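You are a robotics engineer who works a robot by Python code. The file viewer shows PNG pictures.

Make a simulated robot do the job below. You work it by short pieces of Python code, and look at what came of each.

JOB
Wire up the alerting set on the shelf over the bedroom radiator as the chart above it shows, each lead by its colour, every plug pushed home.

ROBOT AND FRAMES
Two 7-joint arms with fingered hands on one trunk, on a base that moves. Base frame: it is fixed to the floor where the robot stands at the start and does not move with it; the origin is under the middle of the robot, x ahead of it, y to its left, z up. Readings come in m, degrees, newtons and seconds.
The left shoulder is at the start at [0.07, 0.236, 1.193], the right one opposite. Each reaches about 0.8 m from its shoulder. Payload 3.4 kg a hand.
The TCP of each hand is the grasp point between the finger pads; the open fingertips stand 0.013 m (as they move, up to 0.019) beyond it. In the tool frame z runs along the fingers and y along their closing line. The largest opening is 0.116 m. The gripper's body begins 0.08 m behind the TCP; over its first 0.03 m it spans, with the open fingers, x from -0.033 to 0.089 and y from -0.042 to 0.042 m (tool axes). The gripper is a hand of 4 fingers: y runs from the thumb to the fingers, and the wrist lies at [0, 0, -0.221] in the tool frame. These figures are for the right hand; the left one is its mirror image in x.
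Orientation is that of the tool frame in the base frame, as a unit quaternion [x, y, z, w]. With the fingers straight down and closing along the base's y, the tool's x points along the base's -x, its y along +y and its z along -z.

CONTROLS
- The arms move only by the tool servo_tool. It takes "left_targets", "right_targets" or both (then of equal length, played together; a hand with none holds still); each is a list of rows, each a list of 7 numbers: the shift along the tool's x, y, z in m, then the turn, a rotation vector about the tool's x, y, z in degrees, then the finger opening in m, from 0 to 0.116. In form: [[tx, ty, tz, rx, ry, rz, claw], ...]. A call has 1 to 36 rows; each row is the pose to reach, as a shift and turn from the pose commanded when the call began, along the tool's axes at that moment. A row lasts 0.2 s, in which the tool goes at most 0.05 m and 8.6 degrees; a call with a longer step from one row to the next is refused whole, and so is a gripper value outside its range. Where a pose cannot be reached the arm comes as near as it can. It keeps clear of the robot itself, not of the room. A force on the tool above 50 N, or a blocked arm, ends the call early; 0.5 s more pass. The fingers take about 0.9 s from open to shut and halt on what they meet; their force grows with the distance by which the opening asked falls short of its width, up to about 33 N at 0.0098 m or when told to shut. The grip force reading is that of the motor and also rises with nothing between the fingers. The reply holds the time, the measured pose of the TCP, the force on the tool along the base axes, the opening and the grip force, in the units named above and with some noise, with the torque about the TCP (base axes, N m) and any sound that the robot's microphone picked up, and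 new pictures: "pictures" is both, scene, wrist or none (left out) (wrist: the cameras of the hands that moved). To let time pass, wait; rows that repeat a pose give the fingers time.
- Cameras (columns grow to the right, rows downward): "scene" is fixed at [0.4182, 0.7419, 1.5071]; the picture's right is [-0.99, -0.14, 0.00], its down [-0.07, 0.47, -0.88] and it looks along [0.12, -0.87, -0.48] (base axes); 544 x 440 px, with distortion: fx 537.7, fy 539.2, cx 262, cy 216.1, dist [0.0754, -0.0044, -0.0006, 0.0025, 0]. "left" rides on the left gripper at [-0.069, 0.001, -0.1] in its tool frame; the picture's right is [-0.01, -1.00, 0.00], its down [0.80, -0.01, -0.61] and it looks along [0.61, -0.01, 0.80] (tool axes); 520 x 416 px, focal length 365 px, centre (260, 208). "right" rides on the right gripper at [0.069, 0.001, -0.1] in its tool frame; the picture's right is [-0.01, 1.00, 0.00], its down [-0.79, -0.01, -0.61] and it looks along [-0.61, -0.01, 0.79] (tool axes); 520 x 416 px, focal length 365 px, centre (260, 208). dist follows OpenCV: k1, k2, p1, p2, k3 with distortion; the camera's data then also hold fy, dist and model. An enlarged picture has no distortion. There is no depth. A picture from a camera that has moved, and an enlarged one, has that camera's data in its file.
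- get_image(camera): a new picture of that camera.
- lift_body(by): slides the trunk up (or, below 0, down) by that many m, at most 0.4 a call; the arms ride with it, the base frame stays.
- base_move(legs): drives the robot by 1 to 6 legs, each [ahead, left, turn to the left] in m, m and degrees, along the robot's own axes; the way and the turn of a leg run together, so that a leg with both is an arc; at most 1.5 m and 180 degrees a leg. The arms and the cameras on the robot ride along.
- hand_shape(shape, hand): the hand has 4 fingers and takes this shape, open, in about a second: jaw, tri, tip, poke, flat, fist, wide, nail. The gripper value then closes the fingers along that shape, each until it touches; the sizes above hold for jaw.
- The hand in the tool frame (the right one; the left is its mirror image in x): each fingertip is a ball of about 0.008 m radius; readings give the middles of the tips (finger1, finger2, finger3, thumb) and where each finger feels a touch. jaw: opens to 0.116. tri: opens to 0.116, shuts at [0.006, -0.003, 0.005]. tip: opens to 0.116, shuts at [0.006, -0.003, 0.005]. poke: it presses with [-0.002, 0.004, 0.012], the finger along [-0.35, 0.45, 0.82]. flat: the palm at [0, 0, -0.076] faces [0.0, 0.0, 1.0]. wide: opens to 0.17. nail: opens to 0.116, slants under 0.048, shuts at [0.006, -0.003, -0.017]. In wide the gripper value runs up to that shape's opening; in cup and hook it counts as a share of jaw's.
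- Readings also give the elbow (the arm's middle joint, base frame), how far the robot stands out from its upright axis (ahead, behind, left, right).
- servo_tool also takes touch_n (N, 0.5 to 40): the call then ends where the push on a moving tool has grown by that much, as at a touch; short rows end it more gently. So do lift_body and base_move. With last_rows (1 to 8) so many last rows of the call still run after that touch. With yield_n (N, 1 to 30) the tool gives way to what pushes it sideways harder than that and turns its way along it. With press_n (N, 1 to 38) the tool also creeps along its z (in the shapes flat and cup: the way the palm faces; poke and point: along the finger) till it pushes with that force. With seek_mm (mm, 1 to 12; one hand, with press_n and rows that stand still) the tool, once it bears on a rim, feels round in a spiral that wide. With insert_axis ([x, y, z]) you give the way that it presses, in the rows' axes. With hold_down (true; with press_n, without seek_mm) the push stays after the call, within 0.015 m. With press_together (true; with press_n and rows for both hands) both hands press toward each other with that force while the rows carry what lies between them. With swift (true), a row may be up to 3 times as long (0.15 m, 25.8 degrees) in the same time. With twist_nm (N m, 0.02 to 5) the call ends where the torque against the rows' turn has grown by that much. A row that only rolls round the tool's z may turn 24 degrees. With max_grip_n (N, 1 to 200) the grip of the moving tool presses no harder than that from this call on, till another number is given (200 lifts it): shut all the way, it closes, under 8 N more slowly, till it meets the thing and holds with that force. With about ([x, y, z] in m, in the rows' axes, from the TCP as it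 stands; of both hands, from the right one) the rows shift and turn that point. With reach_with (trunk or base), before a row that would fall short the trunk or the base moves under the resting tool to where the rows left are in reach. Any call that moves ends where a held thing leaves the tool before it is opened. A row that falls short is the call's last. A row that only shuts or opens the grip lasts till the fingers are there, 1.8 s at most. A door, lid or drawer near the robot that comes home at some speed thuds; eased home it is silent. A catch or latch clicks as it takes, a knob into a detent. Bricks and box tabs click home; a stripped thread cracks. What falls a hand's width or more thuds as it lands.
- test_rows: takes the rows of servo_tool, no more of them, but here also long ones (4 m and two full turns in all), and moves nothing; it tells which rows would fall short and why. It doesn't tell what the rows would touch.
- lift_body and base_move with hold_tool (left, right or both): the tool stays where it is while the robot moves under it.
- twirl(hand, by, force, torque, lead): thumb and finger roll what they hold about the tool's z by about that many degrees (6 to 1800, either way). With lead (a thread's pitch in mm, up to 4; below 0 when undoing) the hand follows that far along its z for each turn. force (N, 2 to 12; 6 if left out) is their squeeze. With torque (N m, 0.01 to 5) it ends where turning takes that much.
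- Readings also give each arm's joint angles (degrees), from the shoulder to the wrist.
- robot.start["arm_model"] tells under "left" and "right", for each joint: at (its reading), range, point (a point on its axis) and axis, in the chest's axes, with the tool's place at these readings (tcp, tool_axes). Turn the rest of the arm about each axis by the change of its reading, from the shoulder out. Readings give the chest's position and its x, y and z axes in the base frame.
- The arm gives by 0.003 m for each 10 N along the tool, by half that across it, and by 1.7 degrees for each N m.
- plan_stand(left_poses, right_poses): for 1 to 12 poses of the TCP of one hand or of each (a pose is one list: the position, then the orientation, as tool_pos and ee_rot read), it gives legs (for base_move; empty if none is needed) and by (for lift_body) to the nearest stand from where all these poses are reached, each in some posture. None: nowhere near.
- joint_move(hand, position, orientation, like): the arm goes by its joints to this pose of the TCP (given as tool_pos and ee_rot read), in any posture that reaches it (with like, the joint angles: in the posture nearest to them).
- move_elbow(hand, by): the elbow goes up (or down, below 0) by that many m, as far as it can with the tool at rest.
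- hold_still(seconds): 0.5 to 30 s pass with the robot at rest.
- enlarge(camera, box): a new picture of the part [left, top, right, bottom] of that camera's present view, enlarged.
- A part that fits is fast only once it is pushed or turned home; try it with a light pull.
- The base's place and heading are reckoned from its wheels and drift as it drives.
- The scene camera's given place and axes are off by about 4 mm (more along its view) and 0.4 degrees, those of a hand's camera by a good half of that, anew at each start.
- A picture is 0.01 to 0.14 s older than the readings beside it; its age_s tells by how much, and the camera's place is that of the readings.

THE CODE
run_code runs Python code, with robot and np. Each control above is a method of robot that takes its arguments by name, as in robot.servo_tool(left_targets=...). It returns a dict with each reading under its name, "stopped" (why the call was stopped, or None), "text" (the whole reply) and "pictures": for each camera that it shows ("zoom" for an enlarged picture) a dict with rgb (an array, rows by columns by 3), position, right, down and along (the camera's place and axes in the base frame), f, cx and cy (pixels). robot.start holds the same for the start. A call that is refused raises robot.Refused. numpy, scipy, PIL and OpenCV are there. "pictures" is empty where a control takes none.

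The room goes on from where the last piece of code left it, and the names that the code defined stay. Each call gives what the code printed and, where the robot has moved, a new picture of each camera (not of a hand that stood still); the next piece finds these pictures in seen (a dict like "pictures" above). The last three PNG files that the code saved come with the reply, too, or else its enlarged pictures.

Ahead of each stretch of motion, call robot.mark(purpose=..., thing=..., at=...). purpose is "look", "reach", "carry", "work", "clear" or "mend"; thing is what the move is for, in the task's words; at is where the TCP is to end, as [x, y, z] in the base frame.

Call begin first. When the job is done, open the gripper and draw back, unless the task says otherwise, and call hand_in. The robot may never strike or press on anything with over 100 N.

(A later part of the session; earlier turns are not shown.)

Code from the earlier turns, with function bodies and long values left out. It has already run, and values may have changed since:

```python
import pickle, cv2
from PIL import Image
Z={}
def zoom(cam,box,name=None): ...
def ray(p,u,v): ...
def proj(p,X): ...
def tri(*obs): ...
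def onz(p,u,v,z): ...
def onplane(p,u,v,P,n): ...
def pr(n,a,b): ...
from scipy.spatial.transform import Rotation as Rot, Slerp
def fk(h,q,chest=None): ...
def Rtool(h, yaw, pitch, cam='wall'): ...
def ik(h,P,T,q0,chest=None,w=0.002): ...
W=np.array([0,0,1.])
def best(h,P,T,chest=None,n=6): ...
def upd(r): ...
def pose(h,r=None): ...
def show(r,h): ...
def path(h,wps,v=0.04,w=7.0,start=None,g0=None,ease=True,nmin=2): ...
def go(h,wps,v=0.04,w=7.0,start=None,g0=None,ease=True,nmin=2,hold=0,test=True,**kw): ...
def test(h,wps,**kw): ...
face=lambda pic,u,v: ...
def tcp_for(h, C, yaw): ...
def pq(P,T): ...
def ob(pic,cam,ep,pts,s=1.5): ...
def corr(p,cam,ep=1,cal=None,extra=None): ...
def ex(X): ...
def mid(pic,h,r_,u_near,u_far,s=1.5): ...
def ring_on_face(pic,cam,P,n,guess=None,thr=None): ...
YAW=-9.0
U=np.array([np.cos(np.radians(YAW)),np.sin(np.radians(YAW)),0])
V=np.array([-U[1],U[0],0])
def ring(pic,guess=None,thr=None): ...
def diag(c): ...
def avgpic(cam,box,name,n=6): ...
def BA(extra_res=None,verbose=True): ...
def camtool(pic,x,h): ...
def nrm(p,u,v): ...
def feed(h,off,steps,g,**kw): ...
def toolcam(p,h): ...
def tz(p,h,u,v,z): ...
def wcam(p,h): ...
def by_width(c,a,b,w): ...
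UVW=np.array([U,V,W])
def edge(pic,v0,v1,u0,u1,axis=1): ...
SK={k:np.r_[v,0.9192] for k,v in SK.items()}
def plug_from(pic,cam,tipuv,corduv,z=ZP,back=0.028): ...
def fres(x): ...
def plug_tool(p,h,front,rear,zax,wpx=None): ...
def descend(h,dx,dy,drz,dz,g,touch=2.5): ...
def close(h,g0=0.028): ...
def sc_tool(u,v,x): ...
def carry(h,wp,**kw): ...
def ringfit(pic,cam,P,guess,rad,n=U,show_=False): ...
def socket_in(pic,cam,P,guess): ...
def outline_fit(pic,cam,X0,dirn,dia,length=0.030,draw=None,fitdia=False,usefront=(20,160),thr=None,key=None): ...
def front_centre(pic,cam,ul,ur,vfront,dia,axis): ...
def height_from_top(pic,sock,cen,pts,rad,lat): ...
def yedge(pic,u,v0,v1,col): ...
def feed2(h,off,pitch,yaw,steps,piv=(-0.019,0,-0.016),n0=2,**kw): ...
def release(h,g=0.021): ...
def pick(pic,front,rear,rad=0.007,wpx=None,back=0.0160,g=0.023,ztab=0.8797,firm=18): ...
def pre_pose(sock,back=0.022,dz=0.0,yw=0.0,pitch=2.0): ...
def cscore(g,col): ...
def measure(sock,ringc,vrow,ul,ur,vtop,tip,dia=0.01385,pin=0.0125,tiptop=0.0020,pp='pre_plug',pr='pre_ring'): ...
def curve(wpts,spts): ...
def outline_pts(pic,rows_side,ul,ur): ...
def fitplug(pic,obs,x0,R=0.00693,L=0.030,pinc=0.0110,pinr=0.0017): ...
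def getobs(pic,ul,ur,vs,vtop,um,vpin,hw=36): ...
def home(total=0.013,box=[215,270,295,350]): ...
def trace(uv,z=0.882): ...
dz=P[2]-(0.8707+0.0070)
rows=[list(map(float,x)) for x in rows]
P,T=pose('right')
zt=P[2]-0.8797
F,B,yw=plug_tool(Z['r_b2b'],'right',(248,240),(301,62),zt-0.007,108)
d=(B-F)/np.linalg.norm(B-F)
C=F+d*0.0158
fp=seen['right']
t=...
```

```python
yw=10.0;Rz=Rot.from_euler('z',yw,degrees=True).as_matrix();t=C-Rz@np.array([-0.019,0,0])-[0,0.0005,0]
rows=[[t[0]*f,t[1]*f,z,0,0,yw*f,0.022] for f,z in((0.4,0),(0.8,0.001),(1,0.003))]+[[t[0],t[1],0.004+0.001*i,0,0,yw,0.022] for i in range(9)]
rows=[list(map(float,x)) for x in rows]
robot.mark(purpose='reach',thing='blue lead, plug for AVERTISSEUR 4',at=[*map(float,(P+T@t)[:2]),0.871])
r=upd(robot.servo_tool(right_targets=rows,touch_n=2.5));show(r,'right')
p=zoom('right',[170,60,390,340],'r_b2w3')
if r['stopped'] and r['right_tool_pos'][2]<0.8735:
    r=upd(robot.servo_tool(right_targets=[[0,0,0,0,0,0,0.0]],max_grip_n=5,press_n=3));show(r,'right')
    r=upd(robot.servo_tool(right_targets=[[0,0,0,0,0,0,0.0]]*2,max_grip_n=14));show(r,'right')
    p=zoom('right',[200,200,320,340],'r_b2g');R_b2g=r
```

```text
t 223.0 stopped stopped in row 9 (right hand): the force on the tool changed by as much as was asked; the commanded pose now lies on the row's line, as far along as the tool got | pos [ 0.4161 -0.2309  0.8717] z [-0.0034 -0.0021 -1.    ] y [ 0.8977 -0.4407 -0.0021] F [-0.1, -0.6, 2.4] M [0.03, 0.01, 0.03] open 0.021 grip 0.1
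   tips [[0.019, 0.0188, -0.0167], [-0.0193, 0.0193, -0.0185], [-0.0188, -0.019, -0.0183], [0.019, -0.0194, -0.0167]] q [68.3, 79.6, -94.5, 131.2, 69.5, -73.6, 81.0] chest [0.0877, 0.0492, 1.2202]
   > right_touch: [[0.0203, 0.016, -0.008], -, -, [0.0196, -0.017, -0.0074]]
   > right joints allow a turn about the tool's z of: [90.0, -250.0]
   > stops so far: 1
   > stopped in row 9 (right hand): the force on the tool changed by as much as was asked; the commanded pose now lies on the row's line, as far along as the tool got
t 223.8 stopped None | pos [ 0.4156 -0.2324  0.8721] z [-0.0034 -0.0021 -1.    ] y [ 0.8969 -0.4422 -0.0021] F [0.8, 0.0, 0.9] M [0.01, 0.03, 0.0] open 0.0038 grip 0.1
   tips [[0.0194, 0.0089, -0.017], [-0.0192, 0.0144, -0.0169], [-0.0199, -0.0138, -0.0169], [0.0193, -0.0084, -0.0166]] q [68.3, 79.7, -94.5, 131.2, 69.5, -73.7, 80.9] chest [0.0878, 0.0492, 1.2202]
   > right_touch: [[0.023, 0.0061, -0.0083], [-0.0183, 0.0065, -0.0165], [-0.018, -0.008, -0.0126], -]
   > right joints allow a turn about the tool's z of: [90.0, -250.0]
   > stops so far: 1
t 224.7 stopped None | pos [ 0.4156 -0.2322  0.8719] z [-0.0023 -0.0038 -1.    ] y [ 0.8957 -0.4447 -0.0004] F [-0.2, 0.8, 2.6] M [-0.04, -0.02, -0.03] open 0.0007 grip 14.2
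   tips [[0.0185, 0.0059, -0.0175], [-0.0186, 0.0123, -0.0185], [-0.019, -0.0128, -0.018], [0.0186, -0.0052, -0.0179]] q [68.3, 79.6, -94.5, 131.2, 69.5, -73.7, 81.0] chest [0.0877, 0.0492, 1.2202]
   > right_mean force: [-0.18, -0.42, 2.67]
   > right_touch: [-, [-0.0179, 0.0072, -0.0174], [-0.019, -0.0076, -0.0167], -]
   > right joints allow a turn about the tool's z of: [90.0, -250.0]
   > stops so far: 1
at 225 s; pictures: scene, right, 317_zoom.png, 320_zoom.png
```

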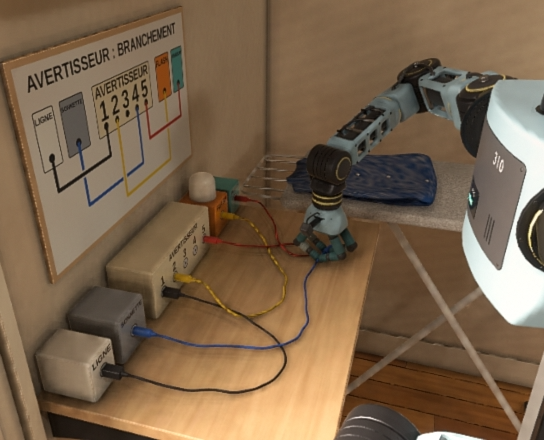

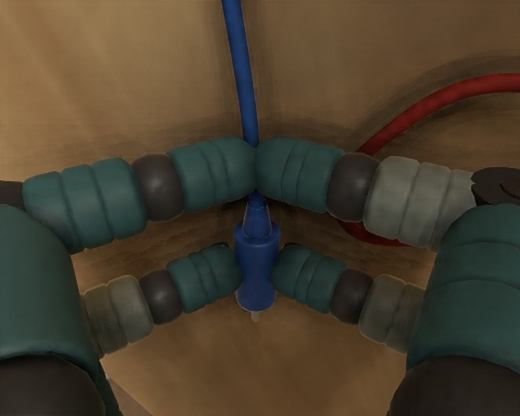

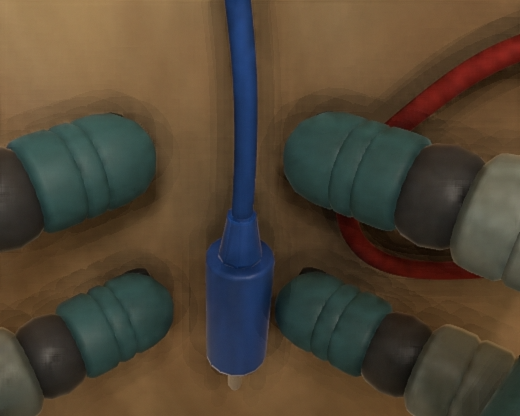

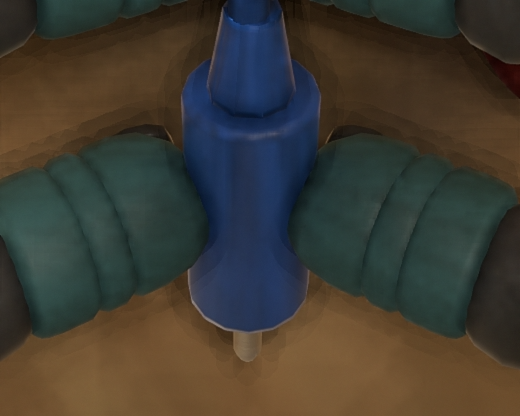

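```python
F,B,yw=plug_tool(Z['r_b2g'],'right',(248,288),(250.5,96),-0.016,120)
P,T=pose('right')
Pn,Tn=pre_pose('A4',0.022,yw=yw,pitch=2.5,dz=0.0005);print(Pn)
robot.mark(purpose='carry',thing='blue lead, plug to AVERTISSEUR 4',at=list(Pn+0.023*U))
wp=[(P+[0,0,0.024],T,0.0),(np.array([0.46,-0.205,0.922]),Rtool('right',-85,0,'robot'),0.0),(np.array([0.55,-0.16,0.922]),Rtool('right',-32,1,'robot'),0.0),(Pn-0.016*U+0.005*W,Tn,0.0),(Pn,Tn,0.0)]
t=test('right',wp,v=0.026,w=7.5,g0=0)
if 'every row is in reach' in t['text']:
    r=carry('right',wp,v=0.026,w=7.5)
    p=zoom('right',[200,200,320,340],'pre_plug')
    p=zoom('right',[218,298,298,368],'pre_ring')
    p=zoom('scene',[168,215,248,285],'pre_scene')
```

```text
front [-0.0327 -0.0003 -0.016 ] rear [-0.0032  0.0004 -0.016 ] len 0.0295 turn about z 1.45
diam 0.013914171530668927
[ 0.618  -0.1528  0.9061]
18 rows: every row is in reach
right fingertips at the last pose, as now bent (base frame): [[0.6, -0.143, 0.923], [0.638, -0.143, 0.926], [0.635, -0.167, 0.925], [0.598, -0.155, 0.923]]
t 228.8 stopped None | pos [ 0.6197 -0.1525  0.9073] z [ 0.044 -0.001 -0.999] y [0.1336 0.991  0.0049] F [0.3, 0.6, -0.2] M [-0.06, 0.03, 0.02] open 0.0 grip 14.1
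   tips [[0.0187, 0.0058, -0.0185], [-0.0187, 0.0106, -0.0182], [-0.019, -0.0108, -0.018], [0.0186, -0.0052, -0.0179]] q [79.4, 41.4, -91.0, 86.4, 80.5, -79.7, -36.3] chest [0.0896, 0.0491, 1.2194]
   > right_touch: [-, [-0.0181, 0.0062, -0.0171], [-0.0178, -0.0063, -0.0158], -]
   > right joints allow a turn about the tool's z of: [210.0, -130.0]
   > stops so far: 1
at 229 s; pictures: scene, right, 324_zoom.png, 325_zoom.png, 326_zoom.png
```

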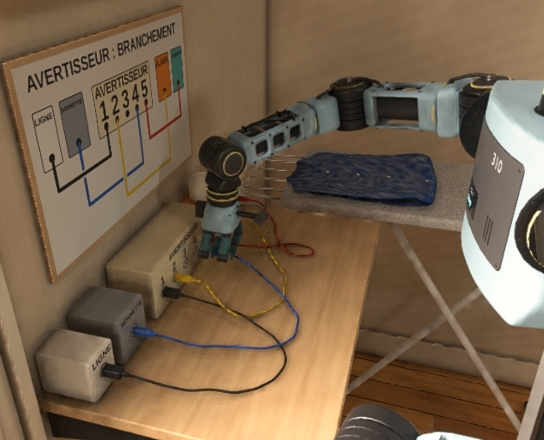

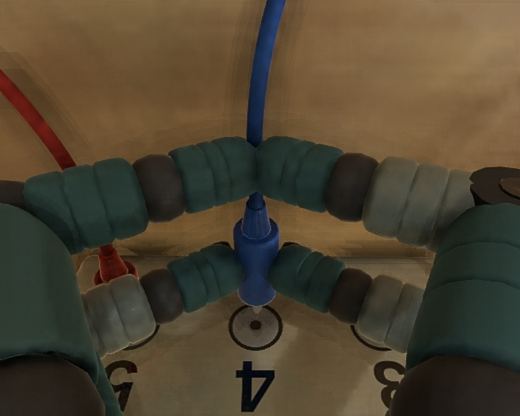

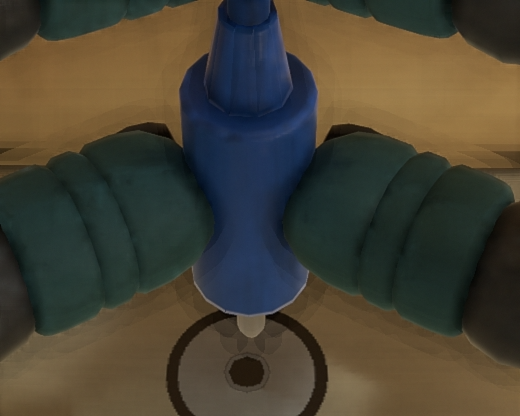

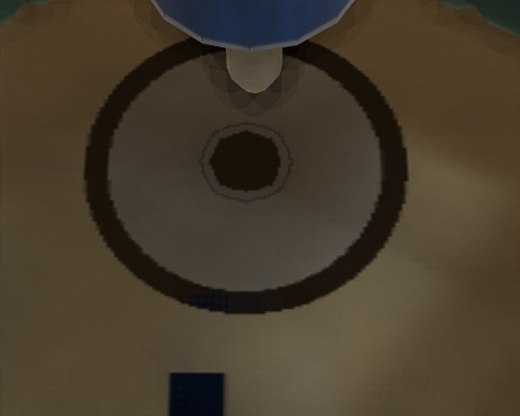

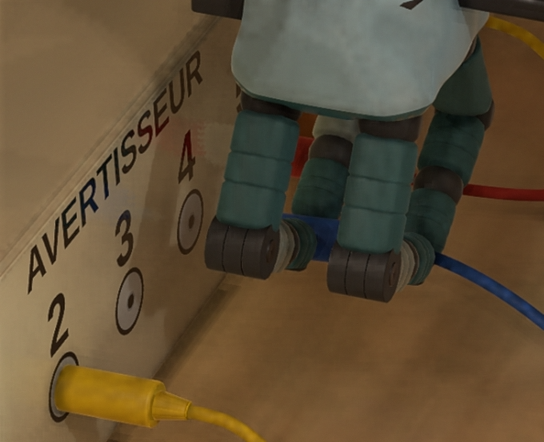

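```python
p=Z['pre_plug'];ps=Z['pre_scene']
S=socket_in(Z['pre_ring'],'right',SK['A4'],(246,162))
o1=getobs(p,180,316,(96,110,124,134),315,250,337)
P,T=pose('right');x,e=fitplug(p,o1,np.r_[P+T@[-0.033,0,-0.014],np.radians(-9),0]);print('now',UVW@(x[:3]-S)*1000,np.degrees(x[3:]),e,o1['pin'])
o0=getobs(Z['r_b2g'],181,319,(96,110,124,134),331,248,361)
P,T=pose('right',R_b2g);x0,e=fitplug(Z['r_b2g'],o0,np.r_[P+T@[-0.033,0,-0.016],np.radians(-117),0]);print('shelf',x0[:3],np.degrees(x0[3:]),e,o0['pin'])
pts=[(u,yedge(ps,u,203,229,'b')) for u in(289,297,307,318,328,335)];print(pts)
C,d,n=ringfit(ps,'scene',SK['A4'],(190,221),0.0106);print(C,d,n,proj(corr(ps,'scene'),C))
print(height_from_top(ps,'A4',proj(corr(ps,'scene'),C)+[1.2,0.1],pts,0.007,(x[:3]-S)@V))
Image.fromarray(cv2.resize(np.clip(ps['rgb'][160:300,160:380]*2.0,0,255).astype(np.uint8),None,fx=4,fy=4,interpolation=cv2.INTER_CUBIC)).save('cmp.png')
```

```text
socket [ 0.672  -0.1617  0.9208] ring on plane 21.13 inliers 80
now [-29.2413   0.198    6.1619] [-7.8974 15.9725] 5.246322909801728 (250, np.float64(336.94839242170485))
shelf [ 0.3991 -0.2569  0.8891] [-117.7228    3.0959] 2.0535016167178446 (248, np.float64(361.13878912941004))
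[(289, np.float64(213.35611510791367)), (297, np.float64(214.16990291262135)), (307, np.float64(215.53587443946188)), (318, np.float64(217.2688679245283)), (328, np.float64(218.4862385321101)), (335, np.float64(219.3671875))]
[ 0.6723 -0.1608  0.9198] 0.021532302294093204 49 [189.8935 221.1563]
(array([ 0.6722, -0.1616,  0.9192]), [(np.float64(-32.5), np.float64(0.89)), (np.float64(-35.3), np.float64(1.09)), (np.float64(-38.7), np.float64(1.2)), (np.float64(-42.4), np.float64(1.23)), (np.float64(-45.9), np.float64(1.4)), (np.float64(-48.2), np.float64(1.5))])
at 229 s; pictures: cmp.png
```

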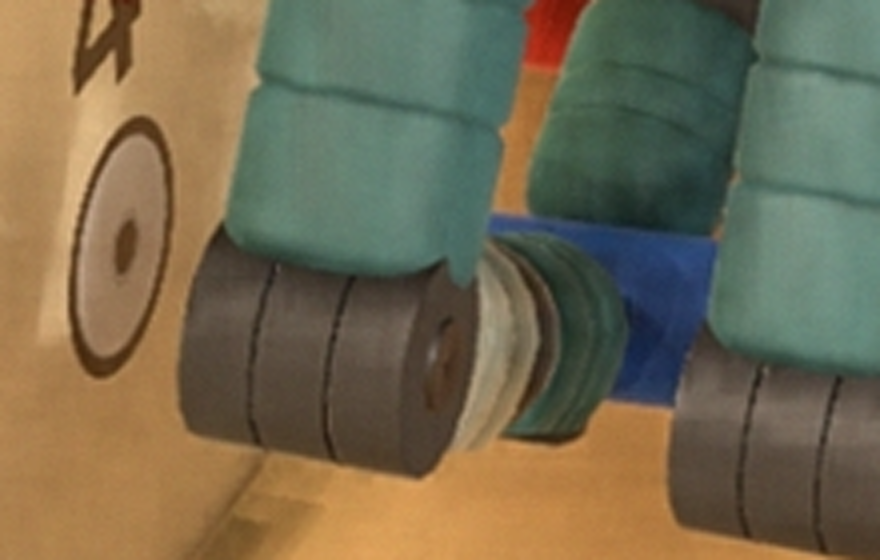

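```python
c=corr(Z['pre_ring'],'right');q=Z['pre_ring']
ul,ur=edge(q,52,62,220,234),edge(q,52,62,275,289);print(ul,ur)
tp=onz(c,(ul+ur)/2,92,S[2]+0.0004+0.0020);t=UVW@(tp-S)*1000;print('tip',t)
Fc=onz(corr(p,'right'),250,268,S[2]+0.0008);Bc=onz(corr(p,'right'),248.5,94,S[2]+0.0018);print('yaw',np.degrees(np.arctan2(*(Fc-Bc)[[1,0]])))
robot.mark(purpose='work',thing='blue plug into AVERTISSEUR 4',at=list(pose('right')[0]+0.024*U))
if abs(t[1])<1.2:
    r=feed2('right',-t[1]/1000*V-0.0012*W,2.2,0,[0.003,0.003,0.002]+[0.0015]*10,touch_n=3.5)
    p=zoom('right',[215,264,295,344],'in1')
```

```text
225.83962947176232 281.73317381466273
tip [-11.5327   0.4361   2.4   ]
yaw -8.200452774195664
t 231.3 stopped stopped in row 10 (right hand): the force on the tool changed by as much as was asked; the commanded pose now lies on the row's line, as far along as the tool got | pos [ 0.6331 -0.1551  0.9047] z [ 0.0813 -0.0116 -0.9966] y [ 0.1358  0.9907 -0.0004] F [0.2, -1.7, 1.0] M [0.05, -0.01, -0.07] open 0.0 grip 13.6
   tips [[0.0184, 0.007, -0.0183], [-0.0188, 0.0113, -0.0196], [-0.019, -0.0108, -0.018], [0.0186, -0.0052, -0.0179]] q [79.1, 40.2, -91.0, 84.2, 78.5, -78.3, -36.8] chest [0.0894, 0.0489, 1.2194]
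   > right_touch: [-, [-0.0185, 0.0062, -0.0172], [-0.0184, -0.0066, -0.0158], -]
   > right joints allow a turn about the tool's z of: [210.0, -130.0]
   > stops so far: 1
   > stopped in row 10 (right hand): the force on the tool changed by as much as was asked; the commanded pose now lies on the row's line, as far along as the tool got
   moved u,v,w mm [13.6 -0.5 -2.6] F uvw [ 0.5 -1.6  1. ]
at 231 s; pictures: scene, right, 329_zoom.png
```

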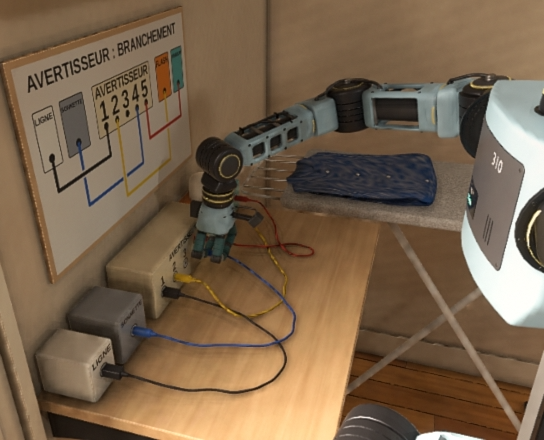

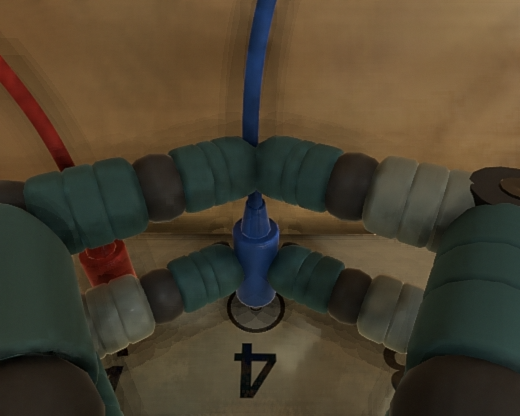

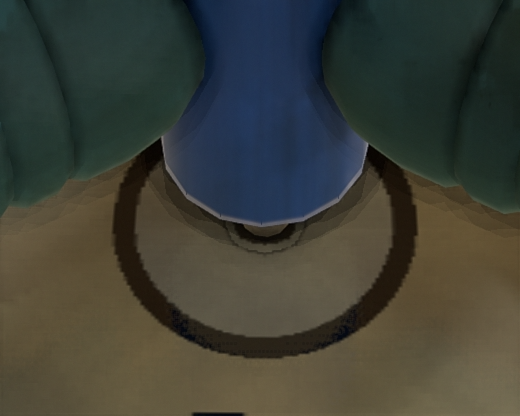

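```python
r=home(0.0145,[215,264,295,344])
```

```text
t 234.5 stopped None | pos [ 0.6433 -0.1555  0.9059] z [ 0.0832 -0.0137 -0.9964] y [ 0.1359  0.9907 -0.0023] F [-11.5, 1.1, 2.0] M [0.0, -0.2, -0.05] open 0.0 grip 8.5
   tips [[0.0182, 0.0078, -0.0172], [-0.0194, 0.0118, -0.0183], [-0.0186, -0.0125, -0.0175], [0.0181, -0.0051, -0.0173]] q [79.0, 38.3, -90.6, 80.0, 78.9, -78.2, -39.3] chest [0.0871, 0.0496, 1.22]
   > right_mean force: [-10.99, 1.17, 1.5]
   > right_touch: [-, [-0.0181, 0.006, -0.0162], [-0.0191, -0.0067, -0.0165], -]
   > right joints allow a turn about the tool's z of: [210.0, -130.0]
   > heard: snap
   > stops so far: 1
   moved u,v,w mm [10.1  1.2  1.2] F uvw [-11.   -0.6   1.5]
t 235.5 stopped None | pos [ 0.6422 -0.1559  0.9053] z [ 0.0872 -0.0136 -0.9961] y [ 0.128   0.9918 -0.0023] F [3.5, -0.6, 1.5] M [0.02, 0.01, -0.03] open 0.0 grip 4.6
   tips [[0.0182, 0.0078, -0.0172], [-0.0194, 0.0118, -0.0183], [-0.0186, -0.0125, -0.0175], [0.0181, -0.0051, -0.0173]] q [79.0, 39.3, -90.5, 81.9, 78.4, -78.2, -38.6] chest [0.0897, 0.049, 1.2199]
   > right_mean force: [2.09, -0.84, 2.36]
   > right_touch: [-, [-0.0178, 0.0052, -0.0164], [-0.019, -0.007, -0.0158], -]
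   > right joints allow a turn about the tool's z of: [210.0, -130.0]
   > stops so far: 1
   moved u,v,w mm [-1.  -0.6 -0.6] F uvw [ 2.2 -0.5  2.4]
at 236 s; pictures: scene, right, 332_zoom.png, 334_zoom.png
```

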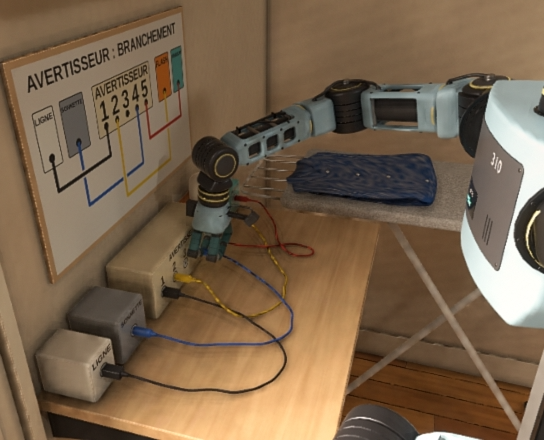

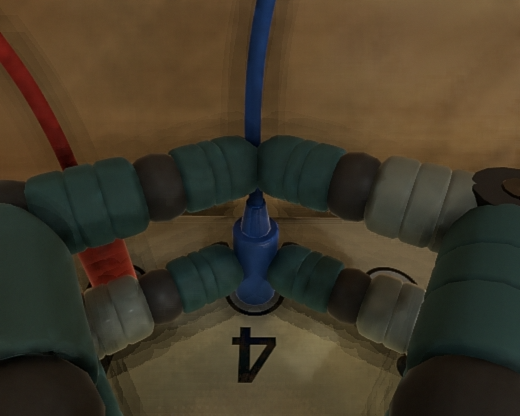

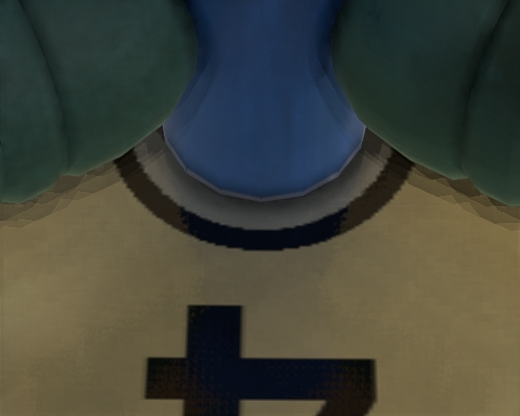

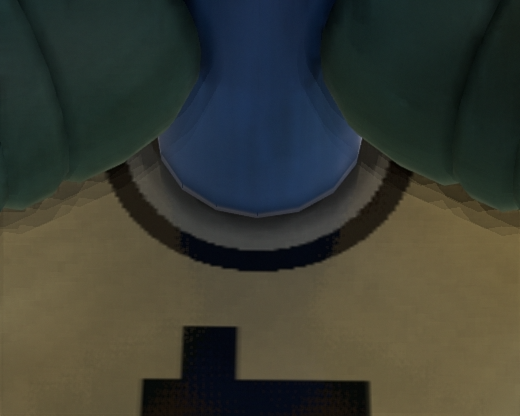

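```python
P,T=pose('right')
Pe=np.array([0.44,-0.13,1.06]);Te=Rtool('right',YAW,0,'robot')
wp=[(P+[0,0,0.028]-0.008*U,T,0.021),(P+[0,0,0.075]-0.07*U,Te,0.03),(Pe,Te,0.116)]
t=test('right',wp,v=0.035,g0=0.021)
if 'every row is in reach' in t['text']:
    robot.mark(purpose='clear',thing='blue plug in AVERTISSEUR 4; the wired set',at=list(Pe))
    r=release('right')
    rows=path('right',wp,v=0.035,g0=0.021);rows.append(rows[-1])
    lrows=[[0,0,0,0,0,0,float(g)] for g in np.minimum(0.116,0.03+0.012*np.arange(1,len(rows)+1))]
    r=upd(robot.servo_tool(right_targets=rows,left_targets=lrows));show(r,'right');show(r,'left')
    p=zoom('scene',[85,305,175,395],'f1')
    p=zoom('scene',[150,225,235,310],'f2')
    p=zoom('scene',[195,180,275,255],'f3')
```

```text
10 rows: every row is in reach
right fingertips at the last pose, as now bent (base frame): [[0.421, -0.12, 1.077], [0.459, -0.121, 1.077], [0.455, -0.145, 1.077], [0.419, -0.132, 1.077]]
t 237.0 stopped None | pos [ 0.6407 -0.156   0.9029] z [ 0.0851 -0.0155 -0.9963] y [ 0.128   0.9918 -0.0045] F [-0.6, -0.2, 0.7] M [-0.01, -0.02, 0.0] open 0.0214 grip 0.1
   tips [[0.0185, 0.0184, -0.0169], [-0.0185, 0.0194, -0.0177], [-0.0197, -0.0191, -0.0169], [0.0188, -0.0194, -0.0178]] q [78.9, 39.1, -90.6, 81.8, 78.5, -78.2, -38.8] chest [0.0879, 0.0492, 1.2192]
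   > right_mean force: [0.1, 0.07, -0.19]
   > right joints allow a turn about the tool's z of: [210.0, -130.0]
   > stops so far: 1
t 239.6 stopped None | pos [ 0.4401 -0.1312  1.0619] z [ 0.0023  0.0038 -1.    ] y [0.1594 0.9872 0.0041] F [-0.1, -0.3, 0.7] M [-0.04, 0.02, 0.01] open 0.1155 grip 0.0
   tips [[0.0187, 0.0655, 0.0049], [-0.019, 0.0665, 0.0041], [-0.0184, -0.0656, 0.0051], [0.0187, -0.0661, 0.0053]] q [90.8, 59.4, -78.2, 131.0, 98.4, -98.9, -8.5] chest [0.0878, 0.0487, 1.2234]
   > left joints allow a turn about the tool's z of: [290.0, -40.0]
   > right joints allow a turn about the tool's z of: [180.0, -160.0]
   > stops so far: 1
t 239.6 stopped None | pos [0.3712 0.4602 0.9191] z [-0.008  -0.0007 -1.    ] y [ 0.1734 -0.9849 -0.0007] F [-0.4, -0.3, 0.6] M [0.02, 0.0, 0.04] open 0.1157 grip 0.1
   tips [[-0.0187, 0.0656, 0.0056], [0.0189, 0.0659, 0.0033], [0.0191, -0.0654, 0.0041], [-0.0187, -0.066, 0.0052]] q [73.2, 108.8, -93.3, 132.0, -99.1, 72.4, 124.3] chest [0.0878, 0.0487, 1.2234]
   > left joints allow a turn about the tool's z of: [290.0, -40.0]
   > right joints allow a turn about the tool's z of: [180.0, -160.0]
   > stops so far: 1
at 240 s; pictures: scene, right, left, 339_zoom.png, 340_zoom.png, 341_zoom.png
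```

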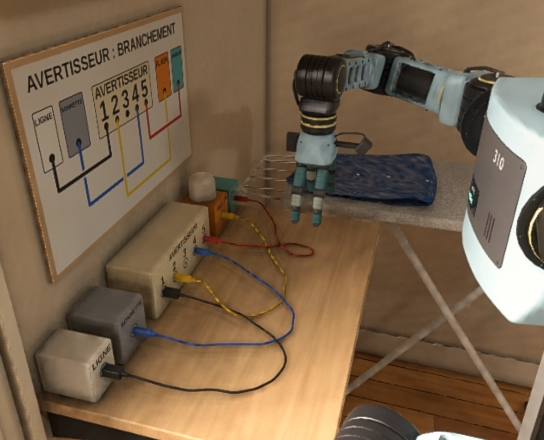

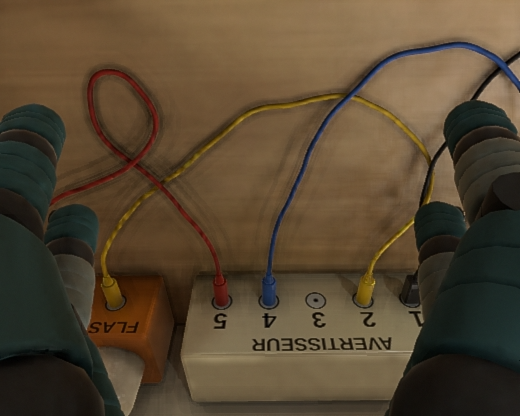

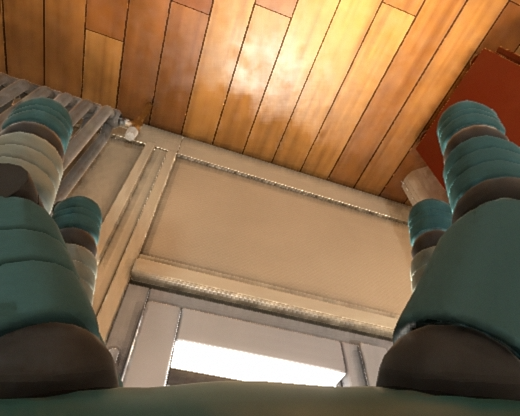

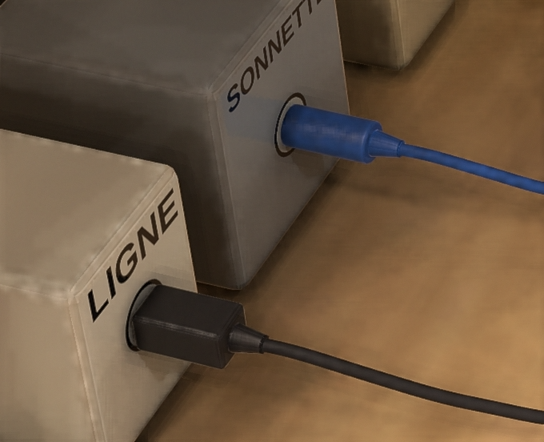

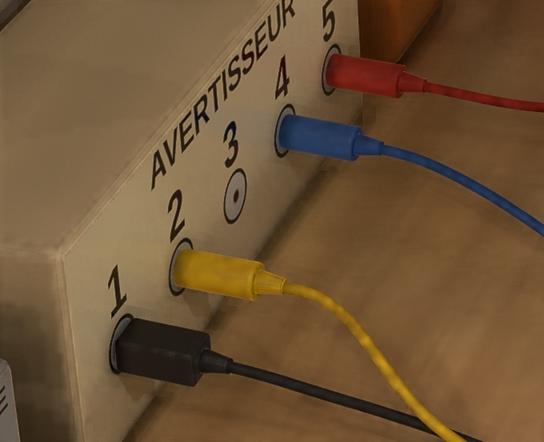

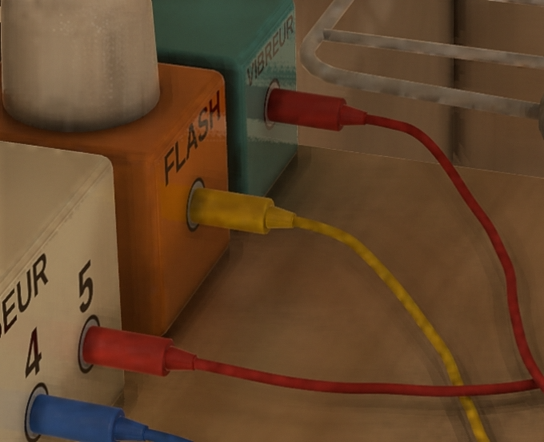

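```python
p=zoom('right',[200,255,295,325],'f4')
p=zoom('scene',[183,222,233,268],'f5')
c=corr(Z['f2'],'scene')
for k,cen,tail in(('A2',(181,267),(285,287)),('A4',(286,130.5),(382,148)),('A5',(332,70),(425,86))):
    S=onplane(c,*cen,SK[k],U);X=onplane(c,*tail,S,V);print(k,'tail from the face, mm',np.round(UVW@(X-S)*1000,1))
```

```text
A2 tail from the face, mm [-40.5  -0.   -0.4]
A4 tail from the face, mm [-40.    0.   -0.6]
A5 tail from the face, mm [-40.    0.   -0.5]
at 240 s; pictures: 343_zoom.png, 344_zoom.png
```

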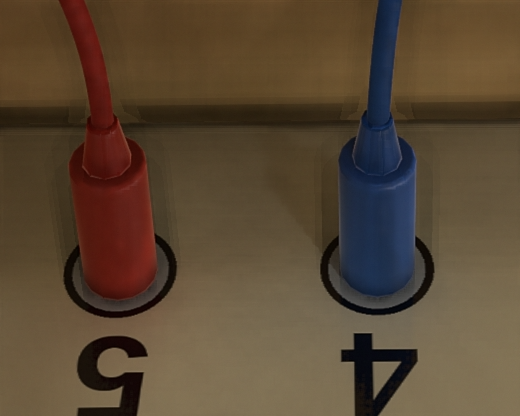

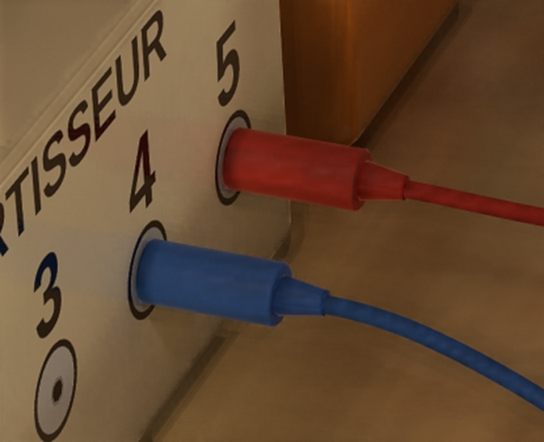

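Request:
hand_in()

```text
Handed in.
```

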